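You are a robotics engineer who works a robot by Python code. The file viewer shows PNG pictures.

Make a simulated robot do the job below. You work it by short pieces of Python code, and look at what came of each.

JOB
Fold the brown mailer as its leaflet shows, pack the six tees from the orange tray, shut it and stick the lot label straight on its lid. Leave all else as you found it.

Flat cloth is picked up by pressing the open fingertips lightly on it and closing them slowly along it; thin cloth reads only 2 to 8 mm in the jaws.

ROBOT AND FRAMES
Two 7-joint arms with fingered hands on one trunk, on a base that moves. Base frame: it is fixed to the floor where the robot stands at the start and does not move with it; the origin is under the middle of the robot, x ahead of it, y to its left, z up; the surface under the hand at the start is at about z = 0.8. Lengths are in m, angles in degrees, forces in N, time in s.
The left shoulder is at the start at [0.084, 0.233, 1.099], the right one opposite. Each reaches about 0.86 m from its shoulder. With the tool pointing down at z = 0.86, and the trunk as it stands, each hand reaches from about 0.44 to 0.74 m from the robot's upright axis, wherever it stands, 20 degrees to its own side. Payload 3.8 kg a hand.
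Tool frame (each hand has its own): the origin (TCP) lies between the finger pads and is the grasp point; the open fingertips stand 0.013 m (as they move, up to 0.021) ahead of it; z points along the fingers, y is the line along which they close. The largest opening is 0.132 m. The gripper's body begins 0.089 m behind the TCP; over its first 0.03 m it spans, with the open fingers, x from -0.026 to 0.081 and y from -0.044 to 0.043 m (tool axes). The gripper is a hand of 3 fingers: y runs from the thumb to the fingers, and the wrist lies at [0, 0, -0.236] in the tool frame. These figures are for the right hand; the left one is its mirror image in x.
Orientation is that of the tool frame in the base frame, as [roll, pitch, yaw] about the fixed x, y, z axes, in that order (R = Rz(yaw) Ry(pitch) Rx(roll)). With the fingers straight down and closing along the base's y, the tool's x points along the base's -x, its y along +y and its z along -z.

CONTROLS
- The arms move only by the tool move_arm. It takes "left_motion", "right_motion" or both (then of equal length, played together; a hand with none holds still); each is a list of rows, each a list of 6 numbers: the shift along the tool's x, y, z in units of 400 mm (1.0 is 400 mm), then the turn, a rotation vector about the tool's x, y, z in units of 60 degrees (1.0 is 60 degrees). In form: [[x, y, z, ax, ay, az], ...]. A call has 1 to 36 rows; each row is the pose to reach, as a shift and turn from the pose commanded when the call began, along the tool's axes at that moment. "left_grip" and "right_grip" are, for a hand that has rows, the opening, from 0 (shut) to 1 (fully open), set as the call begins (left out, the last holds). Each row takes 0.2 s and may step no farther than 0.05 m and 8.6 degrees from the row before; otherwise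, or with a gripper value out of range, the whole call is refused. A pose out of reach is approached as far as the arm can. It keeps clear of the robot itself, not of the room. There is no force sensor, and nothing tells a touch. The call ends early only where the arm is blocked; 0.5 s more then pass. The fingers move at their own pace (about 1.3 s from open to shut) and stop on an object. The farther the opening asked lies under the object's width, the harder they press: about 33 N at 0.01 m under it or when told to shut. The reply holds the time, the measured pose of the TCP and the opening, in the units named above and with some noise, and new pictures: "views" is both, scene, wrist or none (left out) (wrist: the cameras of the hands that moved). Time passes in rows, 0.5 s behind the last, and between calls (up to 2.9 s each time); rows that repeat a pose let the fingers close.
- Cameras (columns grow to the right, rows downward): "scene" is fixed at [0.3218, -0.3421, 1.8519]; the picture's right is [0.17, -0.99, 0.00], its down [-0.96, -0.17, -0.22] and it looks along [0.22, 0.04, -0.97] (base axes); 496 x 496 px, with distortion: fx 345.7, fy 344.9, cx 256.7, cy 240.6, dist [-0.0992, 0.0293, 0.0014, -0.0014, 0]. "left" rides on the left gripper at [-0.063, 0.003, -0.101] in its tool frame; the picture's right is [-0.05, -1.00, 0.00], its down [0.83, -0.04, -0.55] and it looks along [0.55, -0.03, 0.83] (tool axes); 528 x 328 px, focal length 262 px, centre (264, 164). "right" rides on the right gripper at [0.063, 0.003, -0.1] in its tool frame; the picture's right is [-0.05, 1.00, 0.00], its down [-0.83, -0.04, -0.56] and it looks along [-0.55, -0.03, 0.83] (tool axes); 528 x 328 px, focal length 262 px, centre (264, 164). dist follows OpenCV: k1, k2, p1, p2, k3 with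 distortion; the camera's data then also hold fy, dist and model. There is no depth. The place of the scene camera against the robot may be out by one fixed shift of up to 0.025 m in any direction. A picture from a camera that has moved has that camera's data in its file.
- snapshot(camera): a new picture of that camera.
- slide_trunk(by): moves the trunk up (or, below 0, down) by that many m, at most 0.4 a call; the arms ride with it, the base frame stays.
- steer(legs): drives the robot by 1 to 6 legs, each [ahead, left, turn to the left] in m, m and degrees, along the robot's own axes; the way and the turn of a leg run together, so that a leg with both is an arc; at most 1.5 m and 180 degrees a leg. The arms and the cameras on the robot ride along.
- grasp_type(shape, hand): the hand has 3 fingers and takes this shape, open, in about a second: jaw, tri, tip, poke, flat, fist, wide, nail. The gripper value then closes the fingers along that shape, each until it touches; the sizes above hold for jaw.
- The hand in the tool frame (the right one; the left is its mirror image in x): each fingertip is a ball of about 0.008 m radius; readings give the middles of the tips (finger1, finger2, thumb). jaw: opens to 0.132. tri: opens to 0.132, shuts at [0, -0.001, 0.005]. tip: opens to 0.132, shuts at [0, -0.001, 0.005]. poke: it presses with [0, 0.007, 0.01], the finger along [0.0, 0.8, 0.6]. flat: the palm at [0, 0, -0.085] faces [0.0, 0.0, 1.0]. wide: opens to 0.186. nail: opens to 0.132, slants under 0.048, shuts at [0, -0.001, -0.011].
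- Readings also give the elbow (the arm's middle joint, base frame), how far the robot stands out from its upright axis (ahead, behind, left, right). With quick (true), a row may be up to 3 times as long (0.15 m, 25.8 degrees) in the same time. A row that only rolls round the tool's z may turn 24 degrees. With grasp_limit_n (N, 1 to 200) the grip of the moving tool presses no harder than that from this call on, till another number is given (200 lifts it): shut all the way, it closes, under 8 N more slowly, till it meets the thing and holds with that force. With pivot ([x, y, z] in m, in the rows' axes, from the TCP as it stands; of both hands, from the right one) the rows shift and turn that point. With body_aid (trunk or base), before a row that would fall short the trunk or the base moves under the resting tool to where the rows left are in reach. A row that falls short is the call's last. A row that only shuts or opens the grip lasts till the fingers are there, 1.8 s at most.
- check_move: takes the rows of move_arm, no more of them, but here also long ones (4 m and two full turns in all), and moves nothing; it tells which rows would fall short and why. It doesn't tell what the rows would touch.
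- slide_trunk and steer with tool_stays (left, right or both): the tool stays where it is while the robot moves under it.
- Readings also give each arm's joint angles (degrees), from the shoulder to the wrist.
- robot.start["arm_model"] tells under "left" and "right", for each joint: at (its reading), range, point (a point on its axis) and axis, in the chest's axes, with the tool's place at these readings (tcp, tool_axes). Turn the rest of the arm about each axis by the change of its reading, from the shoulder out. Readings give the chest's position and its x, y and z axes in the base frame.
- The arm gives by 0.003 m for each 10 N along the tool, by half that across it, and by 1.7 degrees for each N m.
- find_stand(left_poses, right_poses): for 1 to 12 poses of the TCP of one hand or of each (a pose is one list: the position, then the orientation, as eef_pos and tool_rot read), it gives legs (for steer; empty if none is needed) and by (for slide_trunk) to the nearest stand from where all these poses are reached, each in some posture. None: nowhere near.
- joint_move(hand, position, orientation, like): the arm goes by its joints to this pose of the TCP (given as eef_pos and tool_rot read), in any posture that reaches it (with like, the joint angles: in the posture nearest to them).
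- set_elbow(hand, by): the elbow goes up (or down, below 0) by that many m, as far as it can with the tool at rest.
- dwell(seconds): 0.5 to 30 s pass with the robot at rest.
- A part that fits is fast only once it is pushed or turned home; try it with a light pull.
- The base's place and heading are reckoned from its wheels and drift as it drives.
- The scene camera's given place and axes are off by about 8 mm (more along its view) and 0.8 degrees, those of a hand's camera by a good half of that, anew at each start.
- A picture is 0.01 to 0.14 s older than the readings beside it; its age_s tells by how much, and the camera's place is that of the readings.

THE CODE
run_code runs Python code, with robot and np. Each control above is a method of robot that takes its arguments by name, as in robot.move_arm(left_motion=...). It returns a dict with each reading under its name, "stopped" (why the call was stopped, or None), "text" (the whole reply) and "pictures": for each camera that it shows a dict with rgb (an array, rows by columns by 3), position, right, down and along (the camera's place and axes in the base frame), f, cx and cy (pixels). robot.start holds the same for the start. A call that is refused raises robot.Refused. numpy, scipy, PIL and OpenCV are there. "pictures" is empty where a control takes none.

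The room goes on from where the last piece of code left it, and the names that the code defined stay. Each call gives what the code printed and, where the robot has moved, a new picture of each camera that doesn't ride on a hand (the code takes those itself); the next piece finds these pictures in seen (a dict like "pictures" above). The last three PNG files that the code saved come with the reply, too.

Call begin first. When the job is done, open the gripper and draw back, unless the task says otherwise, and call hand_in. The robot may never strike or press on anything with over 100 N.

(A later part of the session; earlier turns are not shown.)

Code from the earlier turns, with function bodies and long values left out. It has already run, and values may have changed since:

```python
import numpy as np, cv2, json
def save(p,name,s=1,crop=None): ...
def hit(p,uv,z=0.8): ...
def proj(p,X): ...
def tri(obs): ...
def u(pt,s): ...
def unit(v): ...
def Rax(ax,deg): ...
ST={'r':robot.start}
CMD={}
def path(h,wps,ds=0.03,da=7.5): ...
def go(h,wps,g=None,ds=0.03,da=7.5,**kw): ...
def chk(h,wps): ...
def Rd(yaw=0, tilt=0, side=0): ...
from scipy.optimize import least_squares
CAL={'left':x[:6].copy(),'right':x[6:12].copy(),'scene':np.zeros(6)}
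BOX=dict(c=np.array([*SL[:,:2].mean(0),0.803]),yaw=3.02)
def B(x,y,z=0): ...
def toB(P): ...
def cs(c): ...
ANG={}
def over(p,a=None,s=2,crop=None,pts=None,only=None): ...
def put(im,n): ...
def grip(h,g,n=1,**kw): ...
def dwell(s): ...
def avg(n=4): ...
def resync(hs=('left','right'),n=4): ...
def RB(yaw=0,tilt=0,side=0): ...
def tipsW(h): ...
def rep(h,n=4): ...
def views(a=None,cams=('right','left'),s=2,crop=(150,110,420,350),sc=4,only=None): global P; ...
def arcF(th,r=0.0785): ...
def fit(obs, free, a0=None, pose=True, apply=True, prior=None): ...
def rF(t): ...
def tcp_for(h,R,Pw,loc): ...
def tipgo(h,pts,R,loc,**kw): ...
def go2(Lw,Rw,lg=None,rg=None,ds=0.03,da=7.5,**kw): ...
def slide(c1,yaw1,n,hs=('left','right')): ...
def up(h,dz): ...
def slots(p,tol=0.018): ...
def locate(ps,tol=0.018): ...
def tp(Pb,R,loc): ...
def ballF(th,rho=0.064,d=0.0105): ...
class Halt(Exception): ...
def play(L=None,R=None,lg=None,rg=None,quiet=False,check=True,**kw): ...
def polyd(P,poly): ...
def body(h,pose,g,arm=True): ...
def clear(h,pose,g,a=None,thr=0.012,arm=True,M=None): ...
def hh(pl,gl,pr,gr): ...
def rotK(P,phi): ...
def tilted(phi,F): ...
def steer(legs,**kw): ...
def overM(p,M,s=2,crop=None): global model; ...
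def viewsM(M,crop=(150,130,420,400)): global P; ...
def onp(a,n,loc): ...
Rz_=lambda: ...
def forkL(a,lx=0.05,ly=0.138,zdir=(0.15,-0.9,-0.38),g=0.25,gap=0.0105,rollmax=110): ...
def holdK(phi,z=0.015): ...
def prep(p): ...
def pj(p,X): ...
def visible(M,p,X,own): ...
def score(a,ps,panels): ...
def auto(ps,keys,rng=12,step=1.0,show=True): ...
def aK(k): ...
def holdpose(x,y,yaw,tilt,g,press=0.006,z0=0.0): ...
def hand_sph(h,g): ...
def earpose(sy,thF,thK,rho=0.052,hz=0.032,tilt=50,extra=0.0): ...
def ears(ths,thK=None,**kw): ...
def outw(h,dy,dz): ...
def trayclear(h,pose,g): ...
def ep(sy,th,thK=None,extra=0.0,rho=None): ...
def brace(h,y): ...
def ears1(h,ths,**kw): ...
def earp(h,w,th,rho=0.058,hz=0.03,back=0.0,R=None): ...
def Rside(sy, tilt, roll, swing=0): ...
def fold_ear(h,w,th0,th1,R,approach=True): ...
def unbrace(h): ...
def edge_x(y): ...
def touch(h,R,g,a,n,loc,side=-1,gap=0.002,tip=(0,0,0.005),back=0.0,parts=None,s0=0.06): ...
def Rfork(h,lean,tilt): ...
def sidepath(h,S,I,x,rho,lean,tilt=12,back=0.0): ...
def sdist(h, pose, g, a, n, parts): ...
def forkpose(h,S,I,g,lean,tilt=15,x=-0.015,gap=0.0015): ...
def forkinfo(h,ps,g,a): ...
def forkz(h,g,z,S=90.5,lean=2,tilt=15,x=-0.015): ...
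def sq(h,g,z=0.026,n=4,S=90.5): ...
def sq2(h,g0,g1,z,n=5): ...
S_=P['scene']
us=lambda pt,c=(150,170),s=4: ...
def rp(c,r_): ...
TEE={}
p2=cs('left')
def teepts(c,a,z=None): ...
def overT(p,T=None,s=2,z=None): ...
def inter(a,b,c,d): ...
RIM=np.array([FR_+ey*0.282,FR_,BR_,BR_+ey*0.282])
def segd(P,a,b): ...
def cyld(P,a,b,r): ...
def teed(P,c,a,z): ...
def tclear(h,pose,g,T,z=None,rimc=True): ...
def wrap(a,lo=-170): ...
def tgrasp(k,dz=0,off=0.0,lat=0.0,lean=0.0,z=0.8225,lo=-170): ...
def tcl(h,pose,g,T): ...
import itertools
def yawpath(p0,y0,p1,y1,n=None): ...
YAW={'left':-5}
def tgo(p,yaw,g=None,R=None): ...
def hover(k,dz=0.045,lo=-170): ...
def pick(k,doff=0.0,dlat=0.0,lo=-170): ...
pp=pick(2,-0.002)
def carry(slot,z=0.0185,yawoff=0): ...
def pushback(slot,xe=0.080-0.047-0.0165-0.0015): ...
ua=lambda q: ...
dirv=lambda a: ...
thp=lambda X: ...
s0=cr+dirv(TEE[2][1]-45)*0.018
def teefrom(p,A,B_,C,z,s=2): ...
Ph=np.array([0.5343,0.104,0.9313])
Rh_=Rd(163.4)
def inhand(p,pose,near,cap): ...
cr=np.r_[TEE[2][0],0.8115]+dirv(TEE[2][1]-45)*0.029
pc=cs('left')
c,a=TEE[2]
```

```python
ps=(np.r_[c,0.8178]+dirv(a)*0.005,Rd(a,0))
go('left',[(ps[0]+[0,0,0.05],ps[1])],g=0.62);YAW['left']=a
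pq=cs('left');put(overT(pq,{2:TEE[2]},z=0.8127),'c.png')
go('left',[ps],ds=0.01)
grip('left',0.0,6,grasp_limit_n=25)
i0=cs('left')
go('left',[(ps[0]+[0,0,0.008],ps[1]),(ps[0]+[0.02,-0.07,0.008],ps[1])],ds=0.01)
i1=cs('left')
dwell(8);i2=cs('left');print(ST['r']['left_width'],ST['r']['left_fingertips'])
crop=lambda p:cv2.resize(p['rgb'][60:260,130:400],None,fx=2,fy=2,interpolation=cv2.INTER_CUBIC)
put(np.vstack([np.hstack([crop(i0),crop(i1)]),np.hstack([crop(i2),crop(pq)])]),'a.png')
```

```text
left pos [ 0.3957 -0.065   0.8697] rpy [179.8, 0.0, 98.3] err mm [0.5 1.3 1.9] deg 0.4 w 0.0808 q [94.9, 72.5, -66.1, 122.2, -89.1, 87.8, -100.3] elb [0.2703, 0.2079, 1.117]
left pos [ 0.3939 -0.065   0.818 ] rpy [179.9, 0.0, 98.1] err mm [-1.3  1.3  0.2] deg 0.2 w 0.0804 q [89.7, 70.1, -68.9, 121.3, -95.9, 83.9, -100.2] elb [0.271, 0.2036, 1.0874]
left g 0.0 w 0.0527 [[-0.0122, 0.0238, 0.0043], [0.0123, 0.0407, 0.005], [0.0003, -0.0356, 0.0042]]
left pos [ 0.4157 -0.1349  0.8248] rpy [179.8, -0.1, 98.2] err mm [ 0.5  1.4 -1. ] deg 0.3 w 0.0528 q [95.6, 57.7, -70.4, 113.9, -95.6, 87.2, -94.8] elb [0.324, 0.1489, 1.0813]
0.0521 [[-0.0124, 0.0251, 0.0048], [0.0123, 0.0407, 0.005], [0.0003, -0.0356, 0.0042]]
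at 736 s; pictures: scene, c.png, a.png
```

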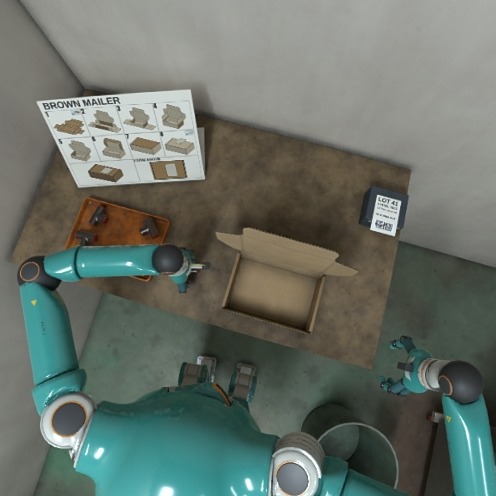

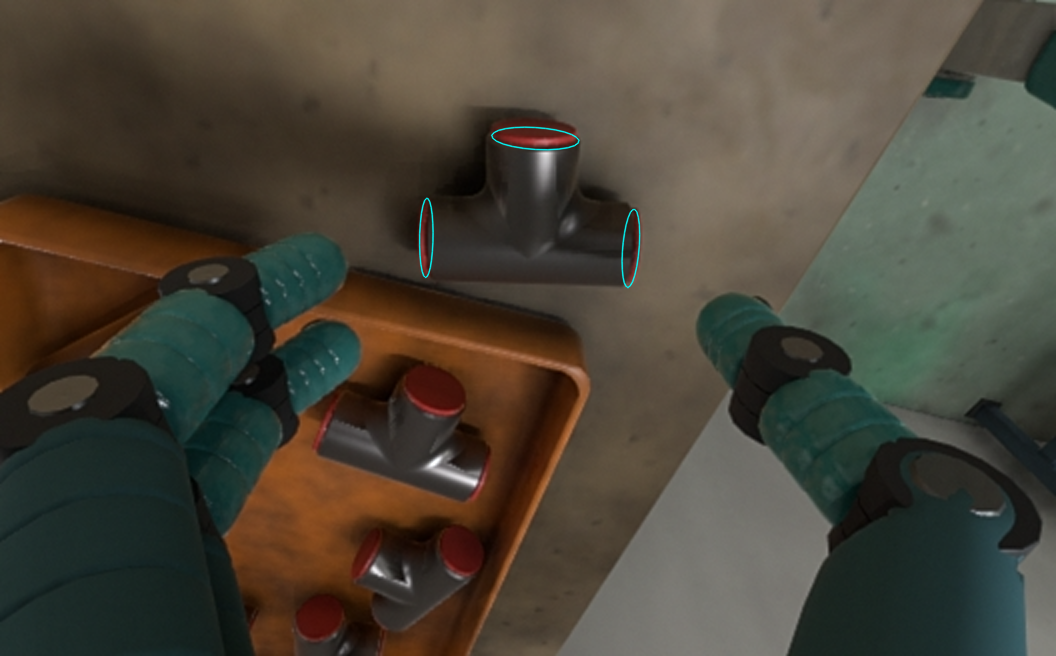

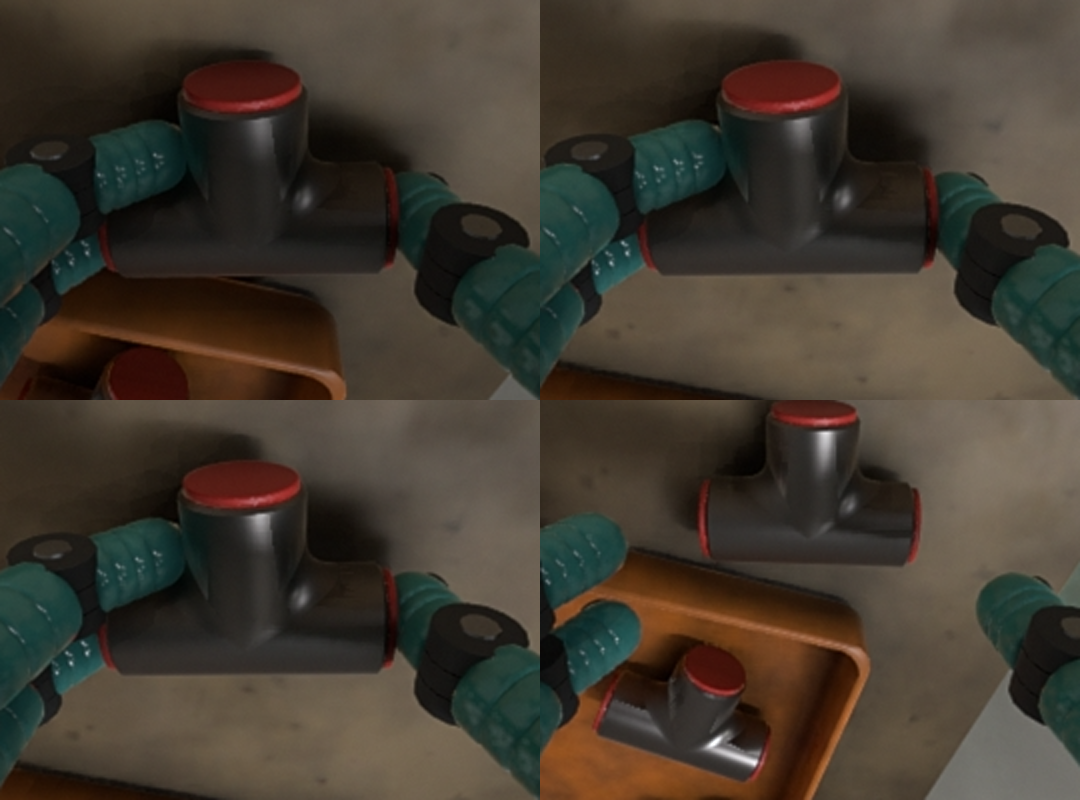

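```python
go('left',[(CMD['left'][0]-[0,0,0.008],CMD['left'][1])],ds=0.004,quiet=True)
grip('left',0.62,4)
go('left',[(CMD['left'][0]+[0,0,0.055],CMD['left'][1])],quiet=True)
TEE[2]=[TEE[2][0]+np.array([0.02,-0.07]),TEE[2][1]]
ps=tgrasp(2,0,0,0,0,z=0.818)
tgo(ps[0]+[0,0,0.05],wrap(TEE[2][1]+90),0.5)
pq=cs('left');put(overT(pq,{2:TEE[2]},z=0.8127),'a.png')
```

```text
left g 0.62 w 0.0828 [[-0.0117, 0.0491, 0.005], [0.0121, 0.0491, 0.0046], [0.0004, -0.0509, 0.0038]]
at 742 s; pictures: scene, a.png
```

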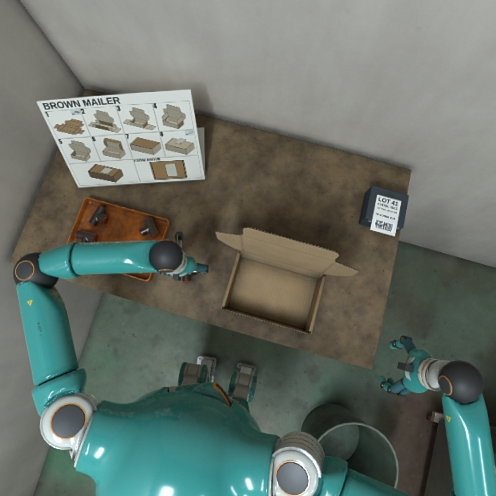

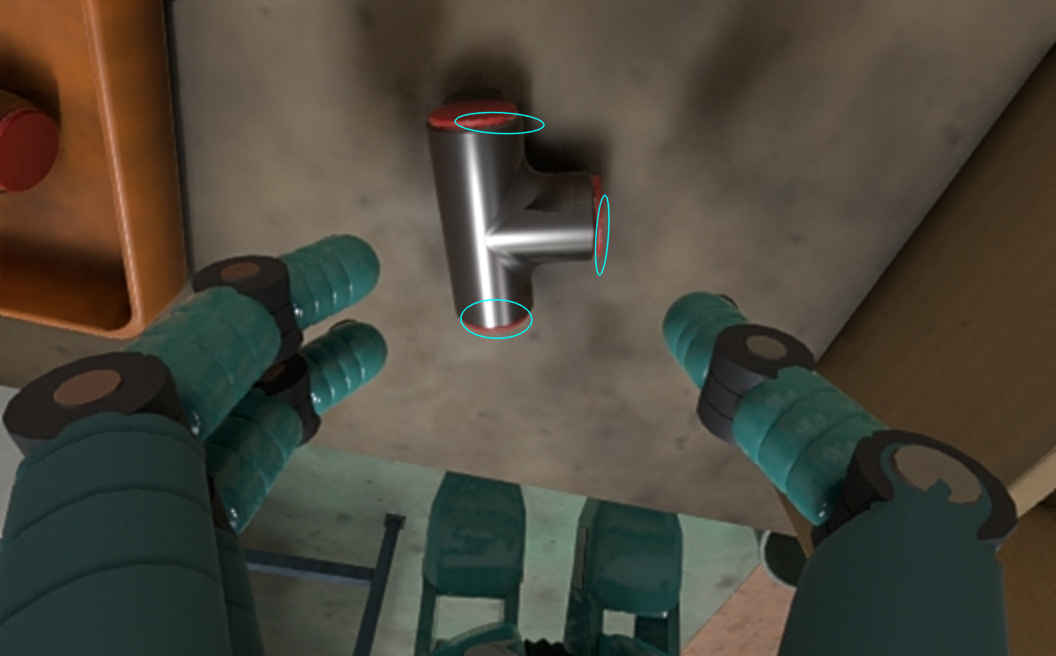

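```python
TEE[2]=teefrom(pq,(474,114),(496,319),(597,218),0.8127)
ps=tgrasp(2,0,0,0,0,z=0.818);yw=wrap(TEE[2][1]+90);YAW['left']=yw
go('left',[(ps[0]+[0,0,0.03],ps[1]),ps],ds=0.01)
i0=cs('left')
grip('left',0.0,5,grasp_limit_n=20)
i1=cs('left')
go('left',[(ps[0]+[0,0,0.008],ps[1])],ds=0.004)
i2=cs('left')
dwell(8);i3=cs('left');print(ST['r']['left_width'],ST['r']['left_fingertips'])
put(np.vstack([np.hstack([crop(i0),crop(i1)]),np.hstack([crop(i2),crop(i3)])]),'a.png')
```

```text
tee [ 0.4145 -0.1277] -76.1 len 0.0684 br 0.0349
left pos [ 0.4174 -0.1363  0.818 ] rpy [179.9, -0.2, -166.1] err mm [0.4 1.6 0. ] deg 0.2 w 0.0655 q [95.4, 57.1, -70.9, 113.0, -96.0, 86.8, 0.7] elb [0.3217, 0.1428, 1.074]
left g 0.0 w 0.0431 [[-0.012, 0.0272, 0.0044], [0.0127, 0.0271, 0.0057], [0.0001, -0.0317, 0.0038]]
left pos [ 0.4168 -0.1366  0.8271] rpy [179.9, -0.1, -166.1] err mm [-0.2  1.3  1.1] deg 0.1 w 0.0431 q [96.1, 57.4, -70.3, 113.2, -95.1, 87.5, 0.6] elb [0.3211, 0.1445, 1.0806]
0.0431 [[-0.012, 0.0272, 0.0044], [0.0127, 0.0271, 0.0057], [0.0001, -0.0317, 0.0038]]
at 755 s; pictures: scene, a.png
```

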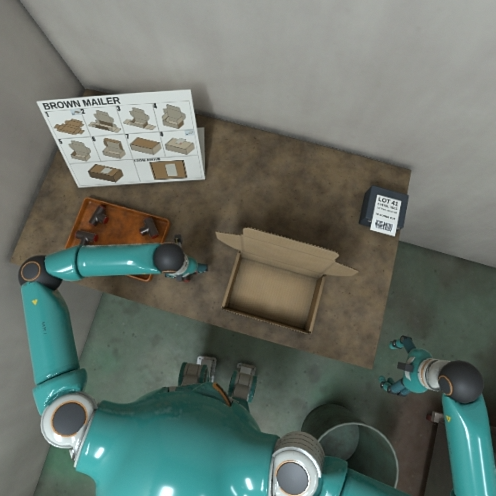

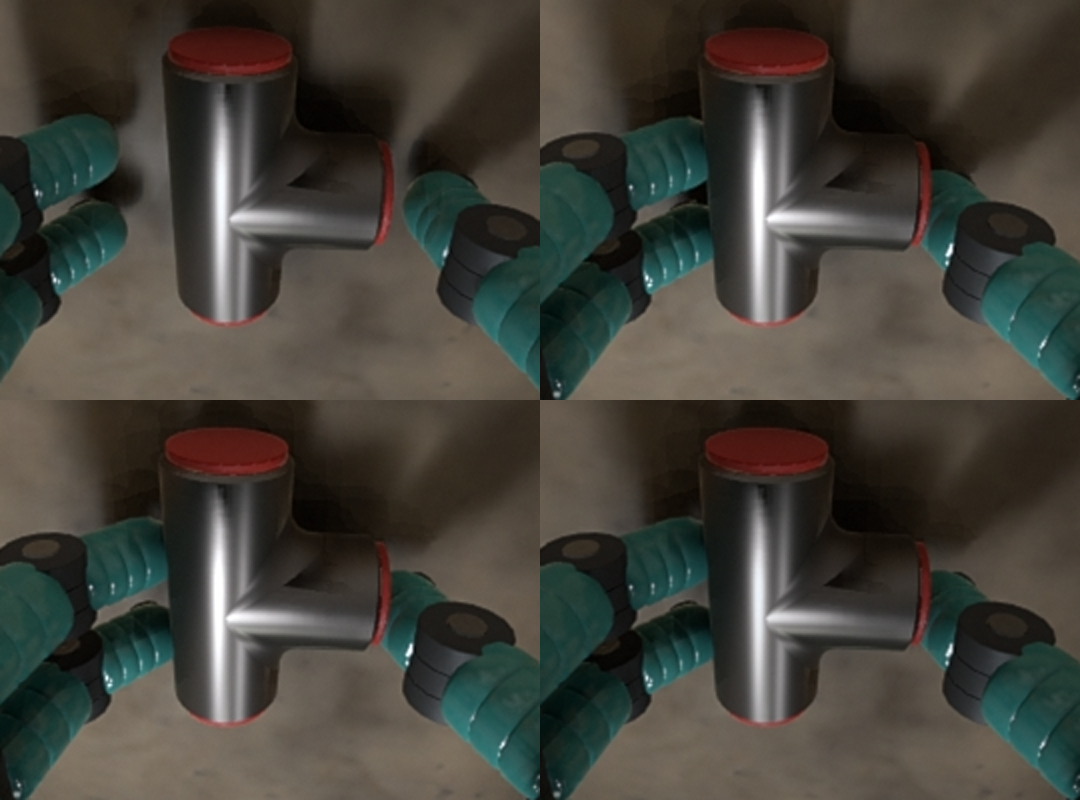

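```python
p0_=CMD['left'][0].copy();ims=[crop(i3)]
for dx,dy,dyaw in ((0.03,0.02,60),(-0.02,0.0,-30),(0,0,0)):
    tgo(p0_+[dx,dy,0],yw+dyaw);ims.append(crop(cs('left')));print(ST['r']['left_width'],ST['r']['left_fingertips'])
put(np.vstack([np.hstack(ims[:2]),np.hstack(ims[2:])]),'a.png')
print(ST['r']['text'])
```

```text
0.0431 [[-0.012, 0.0272, 0.0044], [0.0127, 0.0271, 0.0057], [0.0001, -0.0317, 0.0038]]
0.0431 [[-0.012, 0.0272, 0.0044], [0.0127, 0.0271, 0.0057], [0.0001, -0.0317, 0.0038]]
0.0431 [[-0.012, 0.0272, 0.0044], [0.0127, 0.0271, 0.0057], [0.0001, -0.0317, 0.0038]]
clock: 760.7
left_eef_pos: [0.4151, -0.1377, 0.8253]
left_tool_rot: [179.9, 0.0, -166.3]
left_width: 0.0431
left_shape: jaw
left_fingertips: [[-0.012, 0.0272, 0.0044], [0.0127, 0.0271, 0.0057], [0.0001, -0.0317, 0.0038]]
left_joint angles: [95.3, 57.1, -70.2, 113.1, -95.6, 87.5, 0.5]
left_elbow: [0.3227, 0.1468, 1.079]
right_eef_pos: [0.2701, -0.6991, 0.999]
right_tool_rot: [178.4, 9.0, -94.3]
right_width: 0.0658
right_shape: jaw
right_fingertips: [[0.0125, 0.0414, 0.0048], [-0.0121, 0.0408, 0.0049], [-0.0001, -0.0414, 0.0035]]
right_joint angles: [119.3, 130.6, -84.8, 121.9, -62.1, 94.2, 23.1]
right_elbow: [-0.013, -0.7999, 1.1945]
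left joints allow a turn about the tool's z of: [170.0, -170.0]
trunk travel left (down, up): [-0.399, 0.082]
robot x, y, heading: [-0.0326, -0.2606, 0.2]
stands out: [0.537, 0.28, 0.464, 0.611]
chest position: [0.0009, -0.26, 1.1015]
chest axes: [[0.9151, 0.0045, -0.4032], [-0.0049, 1.0, 0.0], [0.4031, 0.002, 0.9151]]
at 761 s; pictures: scene, a.png
```

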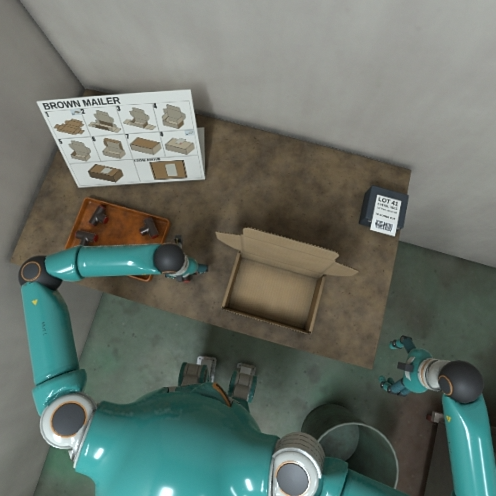

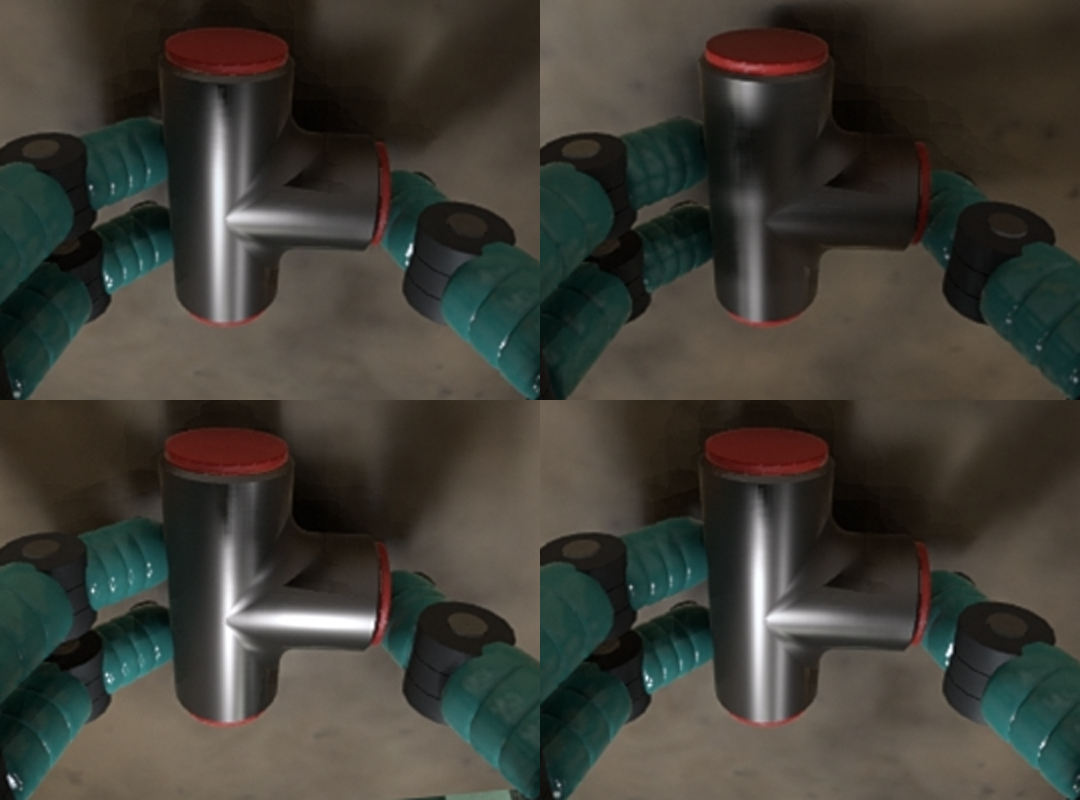

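```python
def setdown(dz,g,up_=0.055):
    go('left',[(CMD['left'][0]-[0,0,dz],CMD['left'][1])],ds=0.004,quiet=True)
    grip('left',g,4)
    go('left',[(CMD['left'][0]+[0,0,up_],CMD['left'][1])],ds=0.015,quiet=True)
def g2pose(T,z,var=1,lat=0.005,lo=-170):
    c,a=T;yw=wrap(a if var==1 else a+180,lo)
    return (np.r_[c,z+0.005]+dirv(a)*lat,Rd(yw,0)),yw
setdown(0.008,0.5)
ps,yw=g2pose(TEE[2],0.8127);tgo(ps[0]+[0,0,0.05],yw,0.62)
pq=cs('left');put(overT(pq,{2:TEE[2]},z=0.8127),'a.png')
# layout in the box frame: centre x,y, branch direction, hand yaw
LAY={'r1':(-0.008,-0.0845,90,90),'r2':(-0.008,-0.035,90,90),'r3':(-0.008,0.0145,90,90),'r4':(-0.008,0.064,90,90),'b1':(0.044,-0.044,0,180),'b2':(0.044,0.045,0,180)}
def laypose(k,z=0.0178,lat=0.006,oy=0.001,tilt=0):
    x,y,a,yw=LAY[k];R=RB(yw,tilt)
    return (B(x,y,z)+dirv(a+BOX['yaw'])*lat-R[:,1]*oy,R)
PUT={}
for k in LAY:
    ps_=laypose(k);print(k,clear('left',ps_,0.55,thr=0.012),tclear('left',ps_,0.55,PUT,z=0.8155,rimc=False),chk('left',[(B(-0.03,0.25,0.15),RB(0)),(B(-0.03,0.15,0.15),RB(90)),(ps_[0]+[0,0,0.12],ps_[1]),ps_]).split('\n')[0][:150])
    PUT[k]=[B(*LAY[k][:2],0)[:2],LAY[k][2]+BOX['yaw']]
```

```text
left g 0.5 w 0.0654 [[-0.0123, 0.0408, 0.005], [0.0118, 0.0412, 0.0056], [0.0, -0.0417, 0.004]]
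r1 {'base': (5, 'f3'), 'F': (7, 'f1'), 'table': (8, 'f3')} {} every row is in reach
r2 {'base': (5, 'f3'), 'F': (7, 'f1'), 'table': (8, 'f3')} {} every row is in reach
r3 {'base': (5, 'f3'), 'F': (7, 'f1'), 'table': (8, 'f3')} {} every row is in reach
r4 {'base': (5, 'f3'), 'F': (7, 'f1'), 'table': (8, 'f3')} {} every row is in reach
b1 {'base': (5, 'f3'), 'K': (12, 'f2'), 'Kr': (9, 'f1'), 'D': (-15, 'aux'), 'T': (-11, 'arm'), 'Ir': (7, 'f1'), 'table': (8, 'f3')} {'r1': (5, 'f3')} left hand would fall short: row 8, 9, 10, 11, 12, 13 (row 8: joint 7 at its end (1 is at the shoulder); short by 0.013 m and 80.0 degrees; another pos
b2 {'base': (5, 'f3'), 'K': (12, 'f2'), 'Kl': (8, 't1'), 'D': (-15, 'aux'), 'T': (11, 'neck'), 'Sl': (11, 't1'), 'Il': (5, 't1'), 'table': (8, 'f3')} {'r2': (12, 'f2'), 'r3': (5, 'f3'), 'b1': (-4, 'f3')} left hand would fall short: row 8, 9, 10, 11, 12, 13 (row 8: joint 7 at its end (1 is at the shoulder); short by 0.008 m and 81.0 degrees; another pos
at 767 s; pictures: scene, a.png
```

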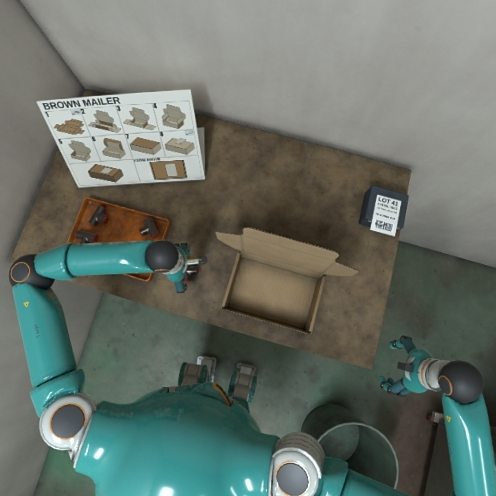

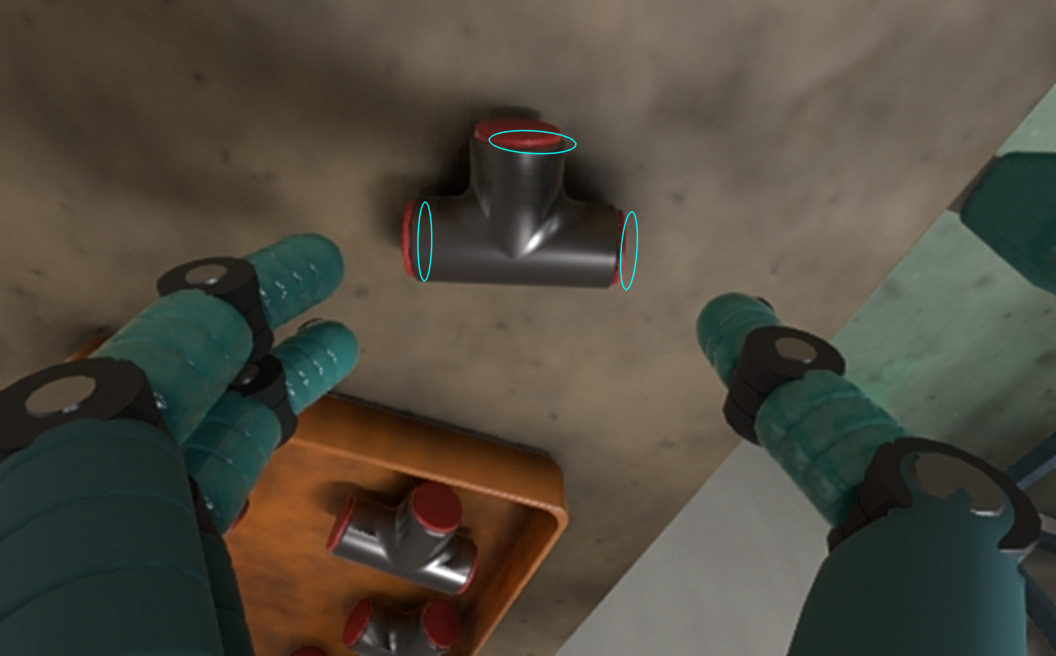

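```python
print(CAL)
m=CMD['left'];f=np.array(ST['r']['left_fingertips']);print(f)
im=cv2.resize(pq['rgb'],None,fx=4,fy=4,interpolation=cv2.INTER_CUBIC)
for X in f@m[1].T+m[0]:
    q=(proj(pq,X)[0]+0.5)*4-0.5;d=(X-pq['position'])@pq['along'];print(q,d)
    cv2.circle(im,tuple(int(round(v)) for v in q),int(4*262*0.008/d),(255,255,0),1,cv2.LINE_AA)
put(im[380:860,480:1680],'a.png')
```

```text
{'left': array([-0.0003, -0.0046, -0.0013, -0.0021, -0.0003,  0.004 ]), 'right': array([-0.0011,  0.0031, -0.0025,  0.0002, -0.0043, -0.0009]), 'scene': array([ 0.0148, -0.0011, -0.0027, -0.0103,  0.0064, -0.0115])}
[[-0.012   0.0478  0.0049]
 [ 0.0113  0.0475  0.0066]
 [ 0.0003 -0.0504  0.004 ]]
[630.5875 525.3493] 0.11692037483926072
[670.8626 686.5595] 0.13132360894658898
[1474.3736  657.9181] 0.12543984625387863
at 767 s; pictures: a.png
```

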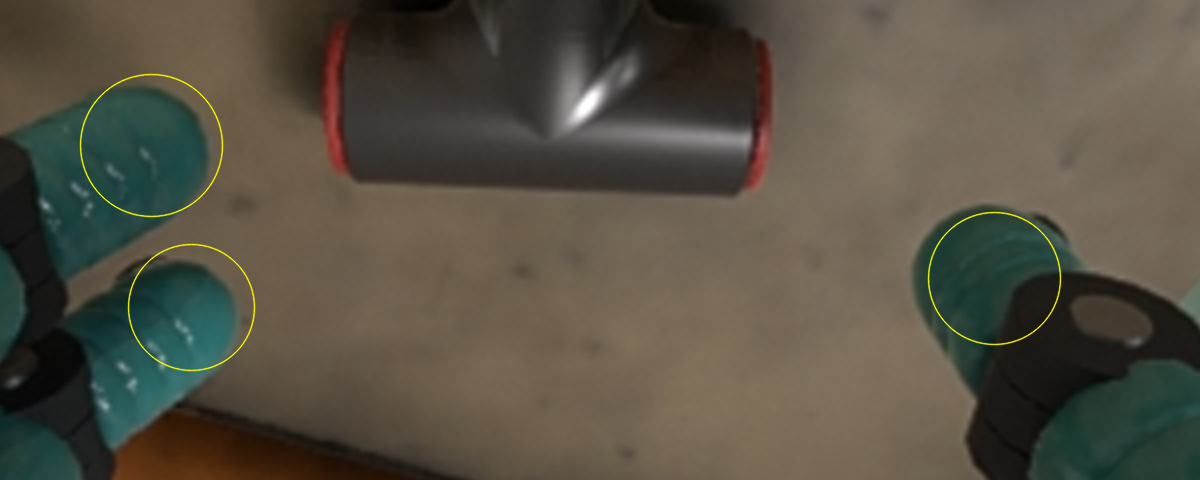

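```python
CAL['left'][0]+=0.0018
pq=cs('left')
TEE[2]=teefrom(pq,(409,238),(619,250),(518,132),0.8155)
SL={'bR':(0.010,-0.069,90),'bM':(0.010,0,90),'bL':(0.010,0.069,90),'fR':(-0.012,-0.0685,90),'fM':(-0.012,0,90),'fL':(-0.012,0.0685,90)}
def held():
    w=ST['r']['left_width']
    if not 0.038<w<0.05: raise Halt('tee lost? w=%.4f'%w)
def slow(wp,ds=0.02,da=6):
    for q in wp:
        go('left',[q],ds=ds,da=da,quiet=True);held()
def carry(slot,z=0.018):
    x,y,yw=SL[slot];yw=yw+BOX['yaw'];zc=0.803+0.122
    st=np.array([0.43,-0.13,0.875]);p0=CMD['left'][0]
    slow(yawpath(p0,YAW['left'],np.r_[st[:2],max(p0[2],st[2])],yw,n=max(2,int(abs(yw-YAW['left'])/50)+1)));YAW['left']=yw
    wp=[(B(0.0,0.19,0.122),Rd(yw)),(B(0.0,y,0.122),Rd(yw)),(B(x,y,0.05),Rd(yw))]
    m=[clear('left',q,0.35,thr=0.004) for q in path('left',wp,0.03,8)]
    assert not any(m),m
    slow(wp)
    p=cs('left');put(over(p,ANG,2),'b.png')
    go('left',[(B(x,y,z),Rd(yw))],ds=0.008);held()
    grip('left',0.41,4)
    go('left',[(B(x-0.003,y,0.058),Rd(yw))],ds=0.012,quiet=True)
ps=tgrasp(2,0,0,0,0,z=0.818);yw=wrap(TEE[2][1]+90)
tgo(ps[0]+[0,0,0.05],yw,0.5)
put(overT(cs('left'),{2:TEE[2]},z=0.8155),'c.png')
go('left',[ps],ds=0.012)
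grip('left',0.0,5,grasp_limit_n=25)
slow([(ps[0]+[0,0,0.03],ps[1])],ds=0.01)
carry('bR')
put(over(cs('left'),ANG,2),'a.png')
```

```text
tee [ 0.417  -0.1291] -76.8 len 0.0665 br 0.0341
left pos [ 0.4178 -0.1389  0.8179] rpy [179.9, -0.1, -167.0] err mm [-1.6  0.4 -0.1] deg 0.3 w 0.0649 q [95.0, 56.4, -71.2, 112.0, -96.3, 86.5, -0.7] elb [0.3209, 0.1406, 1.0729]
left g 0.0 w 0.0427 [[-0.0119, 0.0286, 0.0052], [0.0128, 0.0284, 0.0051], [0.0003, -0.0296, 0.0038]]
left pos [ 0.4061 -0.4651  0.8198] rpy [-179.9, 0.0, -95.3] err mm [ 0.2  1.6 -1.2] deg 0.2 w 0.0429 q [114.5, 0.5, -76.4, 58.2, -93.8, 86.3, 75.9] elb [0.3307, -0.1744, 1.0786]
left g 0.41 w 0.0532 [[-0.0118, 0.0351, 0.0046], [0.0118, 0.0358, 0.0046], [0.0001, -0.036, 0.0046]]
at 788 s; pictures: scene, c.png, b.png, a.png
```

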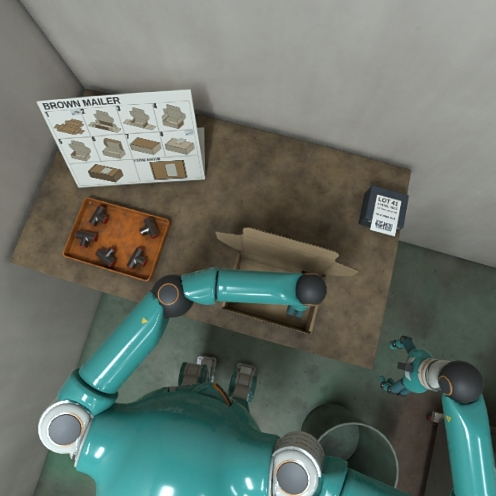

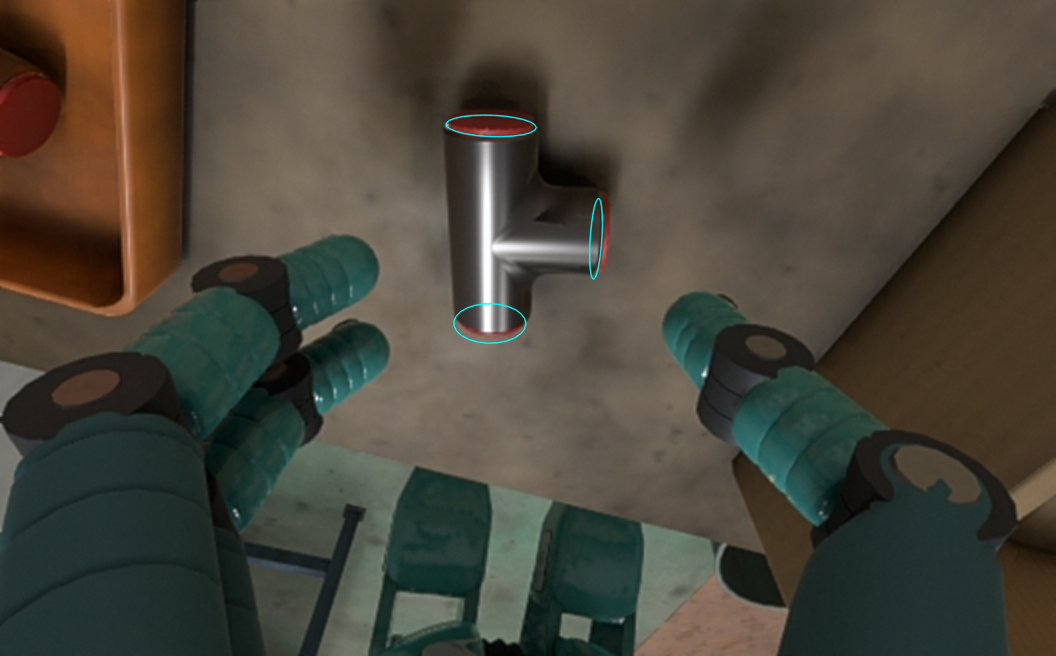

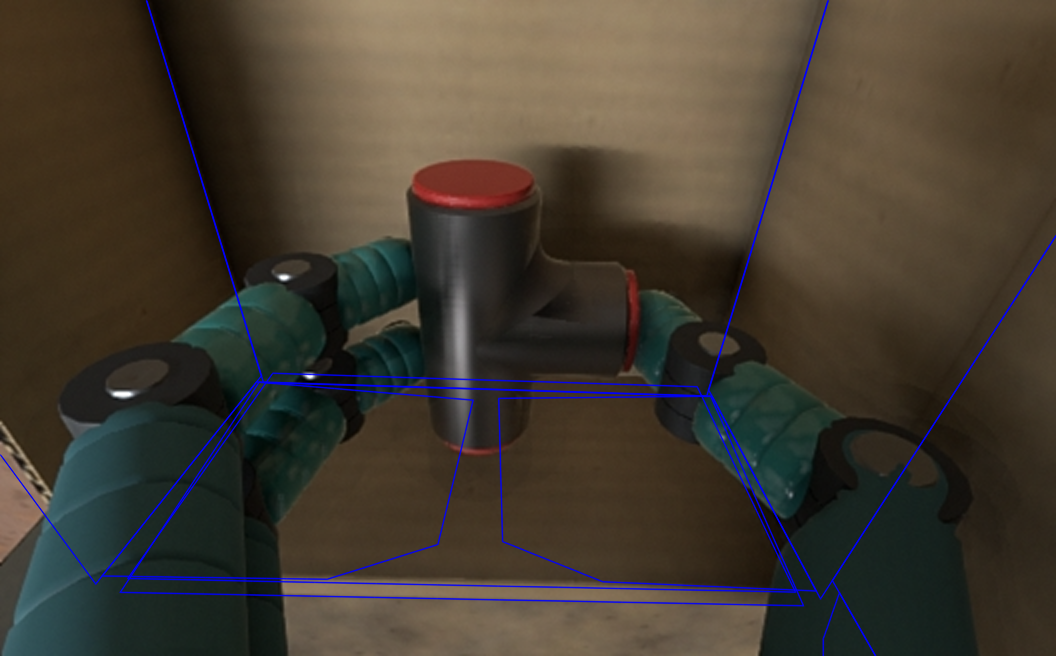

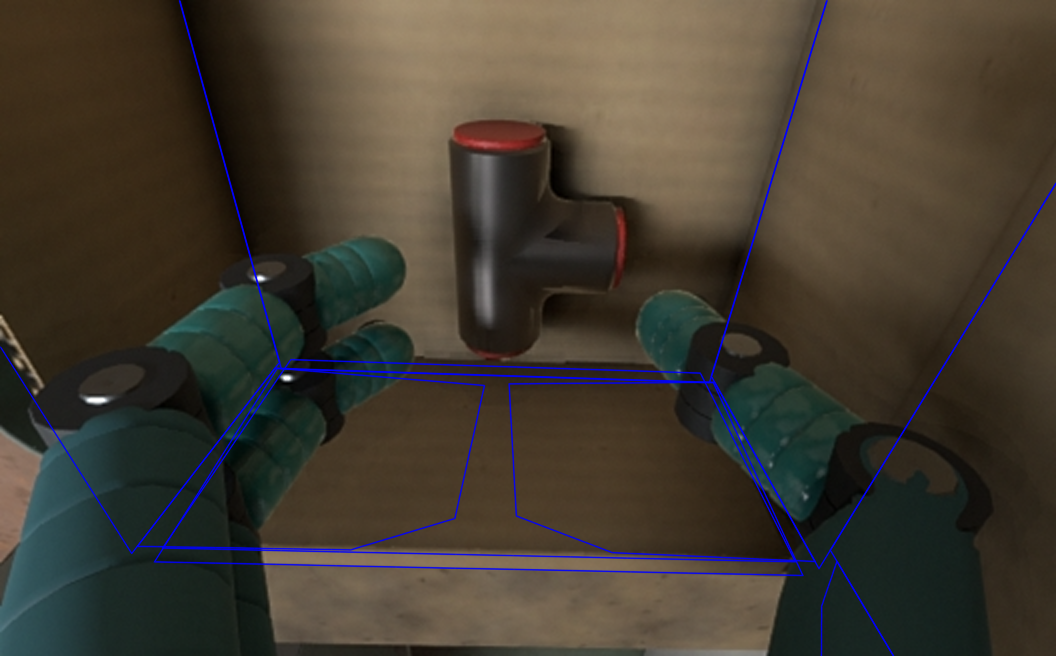

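```python
def contact_x(y,xr,R,g=0.03,z=0.0165):
    T=[B(xr,y,0)[:2],BOX['yaw']]
    for x in np.arange(xr-0.06,xr,0.0005):
        C,r,t=body('left',(B(x,y,z),R),g,False)
        if (teed(C,T[0],T[1],0.8155)-r).min()<0: return x
def pushback(slot,xe=0.0455):
    x,y,yw=SL[slot];xr=x-0.0105;R=RB(yw);R2=RB(yw,0,-10)
    x0=contact_x(y,xr,R)-0.005;x1=contact_x(y,xe,R2,z=0.0175)
    print('push',x0,x1,clear('left',(B(x0,y,0.0165),R),0.03,thr=0.01),clear('left',(B(x1,y,0.0175),R2),0.03,thr=0.01))
    grip('left',0.03,4)
    go('left',[(B(x0,y,0.056),R),(B(x0,y,0.0165),R)],ds=0.012,quiet=True)
    go('left',[(B(x0+0.012,y,0.0165),R),(B(x1,y,0.0175),R2)],ds=0.006)
    go('left',[(B(x1-0.01,y,0.022),R2),(B(-0.005,y,0.06),R)],quiet=True)
    go('left',[(B(-0.005,y,0.125),R)],g=0.5,quiet=True)
print(toB(CMD['left'][0]+RB(90,0,-10)[:,2]*0.1)-toB(CMD['left'][0]))
pushback('bR')
put(over(cs('left'),ANG,2),'a.png')
```

```text
[ 0.0174  0.     -0.0985]
push -0.03649999999999997 0.01700000000000003 {'base': (4, 'f3'), 'F': (-1, 'f1'), 'table': (7, 'f3')} {'base': (5, 'f3'), 'table': (8, 'f3')}
left g 0.03 w 0.0033 [[-0.0115, 0.0102, 0.0051], [0.0119, 0.01, 0.0058], [-0.0001, -0.0115, 0.0044]]
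left pos [ 0.4125 -0.4663  0.8199] rpy [-170.3, 0.3, -95.1] err mm [-0.4  1.  -0.6] deg 0.4 w 0.0031 q [115.8, 2.6, -80.2, 67.3, -100.8, 82.9, 84.9] elb [0.3375, -0.1683, 1.0865]
at 796 s; pictures: scene, a.png
```

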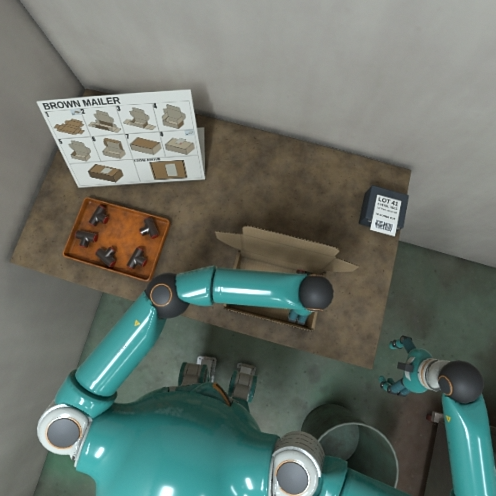

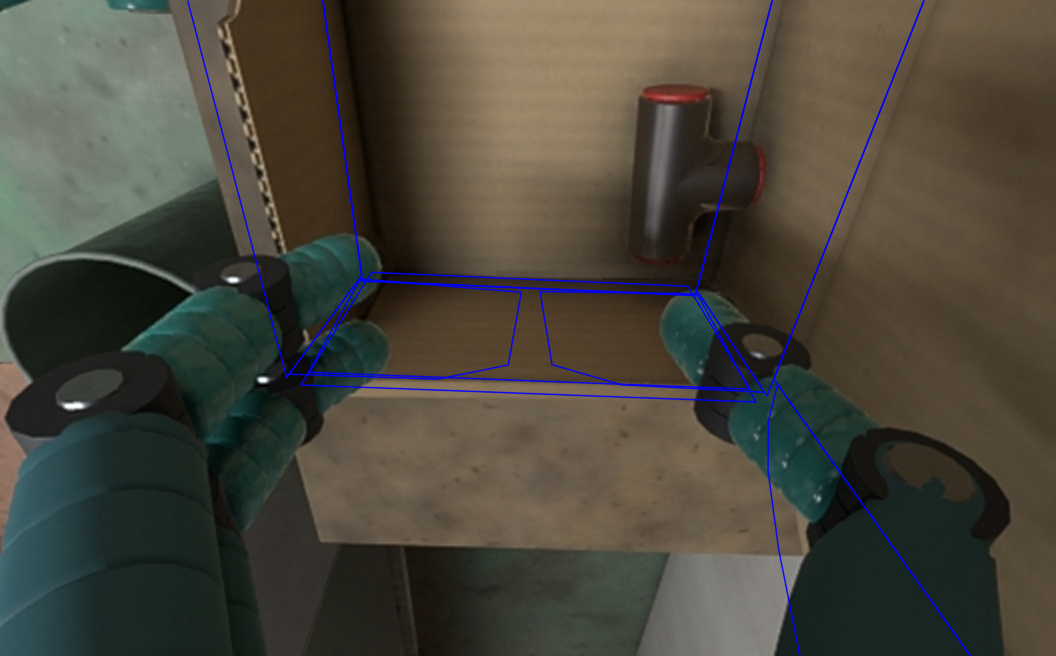

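```python
go('left',[(B(-0.005,0.19,0.125),RB(90)),(np.array([0.43,-0.02,0.93]),Rd(60))],quiet=True);YAW['left']=60
REF=dict(p=S_,c=BOX['c'].copy(),yaw=BOX['yaw'])
def brect(p,c,yaw,z,res=0.001,hx=0.13,hy=0.18):
    xs=np.arange(hx,-hx,-res);ys=np.arange(hy,-hy,-res);X,Y=np.meshgrid(xs,ys,indexing='ij')
    Pw=np.stack([X.ravel(),Y.ravel(),np.full(X.size,z)],1)@Rax([0,0,1],yaw).T+c
    q=proj(p,Pw);im=cv2.remap(p['rgb'],q[:,0].reshape(X.shape).astype('f4'),q[:,1].reshape(X.shape).astype('f4'),cv2.INTER_CUBIC)
    return im,X,Y
def feat(im):
    g=np.log(im[...,0].astype('f4')+10);return cv2.GaussianBlur(g,(0,0),1.2)-cv2.GaussianBlur(g,(0,0),6)
def track(p=None,apply=True,z=0.0785):
    p=p or cs('scene');A,X,Y=brect(REF['p'],REF['c'],REF['yaw'],z);fa=feat(A)
    mk=((abs(abs(Y)-0.126)<0.014)&(abs(X)<0.085))|((abs(X+0.087)<0.012)&(abs(Y)<0.135))
    mk&=~((Y>0.09)&(X<-0.03)&REF.get('ex',True))
    c0=BOX['c'].copy();y0=BOX['yaw']
    def f(x):
        b=feat(brect(p,c0+[x[0]*1e-3,x[1]*1e-3,0],y0+x[2]*0.4,z)[0])[mk];a=fa[mk]
        return -np.corrcoef(a,b)[0,1]
    from scipy.optimize import minimize
    st=min(((f(x),x) for x in itertools.product((-8,-4,0,4,8),(-4,0,4),(-6,0,6))),key=lambda t:t[0])[1];st=np.array(st,float)
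    s=minimize(f,st,method='Nelder-Mead',options=dict(initial_simplex=np.vstack([st,st+2*np.eye(3)]),xatol=0.1,fatol=1e-4))
    c=c0+[s.x[0]*1e-3,s.x[1]*1e-3,0];yw=y0+s.x[2]*0.4;print('box',np.round(c,4),round(yw,2),'corr',round(-s.fun,3))
    if apply: BOX['c']=c;BOX['yaw']=yw
    return p
p=track();put(over(p,ANG,4,(150,170,420,390)),'c.png')
```

```text
box [ 0.4079 -0.399   0.803 ] -3.35 corr 0.96
at 800 s; pictures: scene, c.png
```

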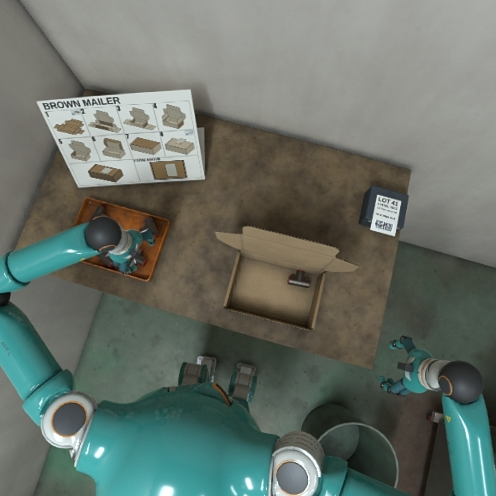

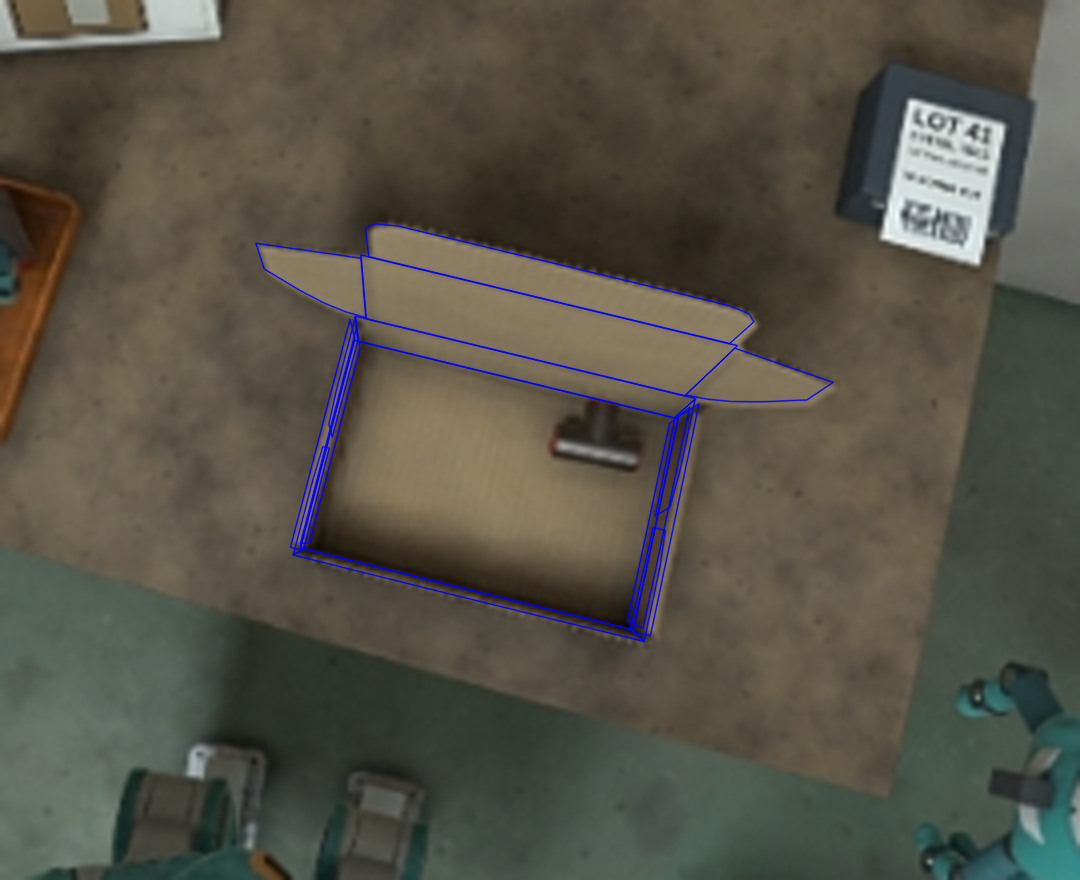

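```python
REF=dict(p=p,c=BOX['c'].copy(),yaw=BOX['yaw'],ex=False)
TEE.pop(2);TZ=0.820
for k in TEE: TEE[k][0]=TEE[k][0]+np.array([0,-0.0018])
RIM[:,1]-=0.0018
ph=hover(6)
def rimover(p,im):
    q=(proj(p,np.vstack([np.linspace(RIM[i],RIM[(i+1)%4],30) for i in range(4)]))+0.5)*2-0.5
    ok=((np.vstack([np.linspace(RIM[i],RIM[(i+1)%4],30) for i in range(4)])-p['position'])@p['along'])>0.03
    for v in q[ok]:
        if abs(v).max()<3000: cv2.circle(im,(int(v[0]),int(v[1])),2,(0,0,255),-1)
    return im
put(rimover(ph,overT(ph)),'a.png')
```

```text
left pos [0.423  0.0256 0.8705] rpy [-174.2, -0.2, 167.2] err mm [ 0.2 -1.1 -0.1] deg 0.4 w 0.0602 q [84.1, 84.9, -57.2, 112.9, -82.5, 84.1, -54.5] elb [0.2111, 0.2544, 1.1154]
at 803 s; pictures: scene, a.png
```

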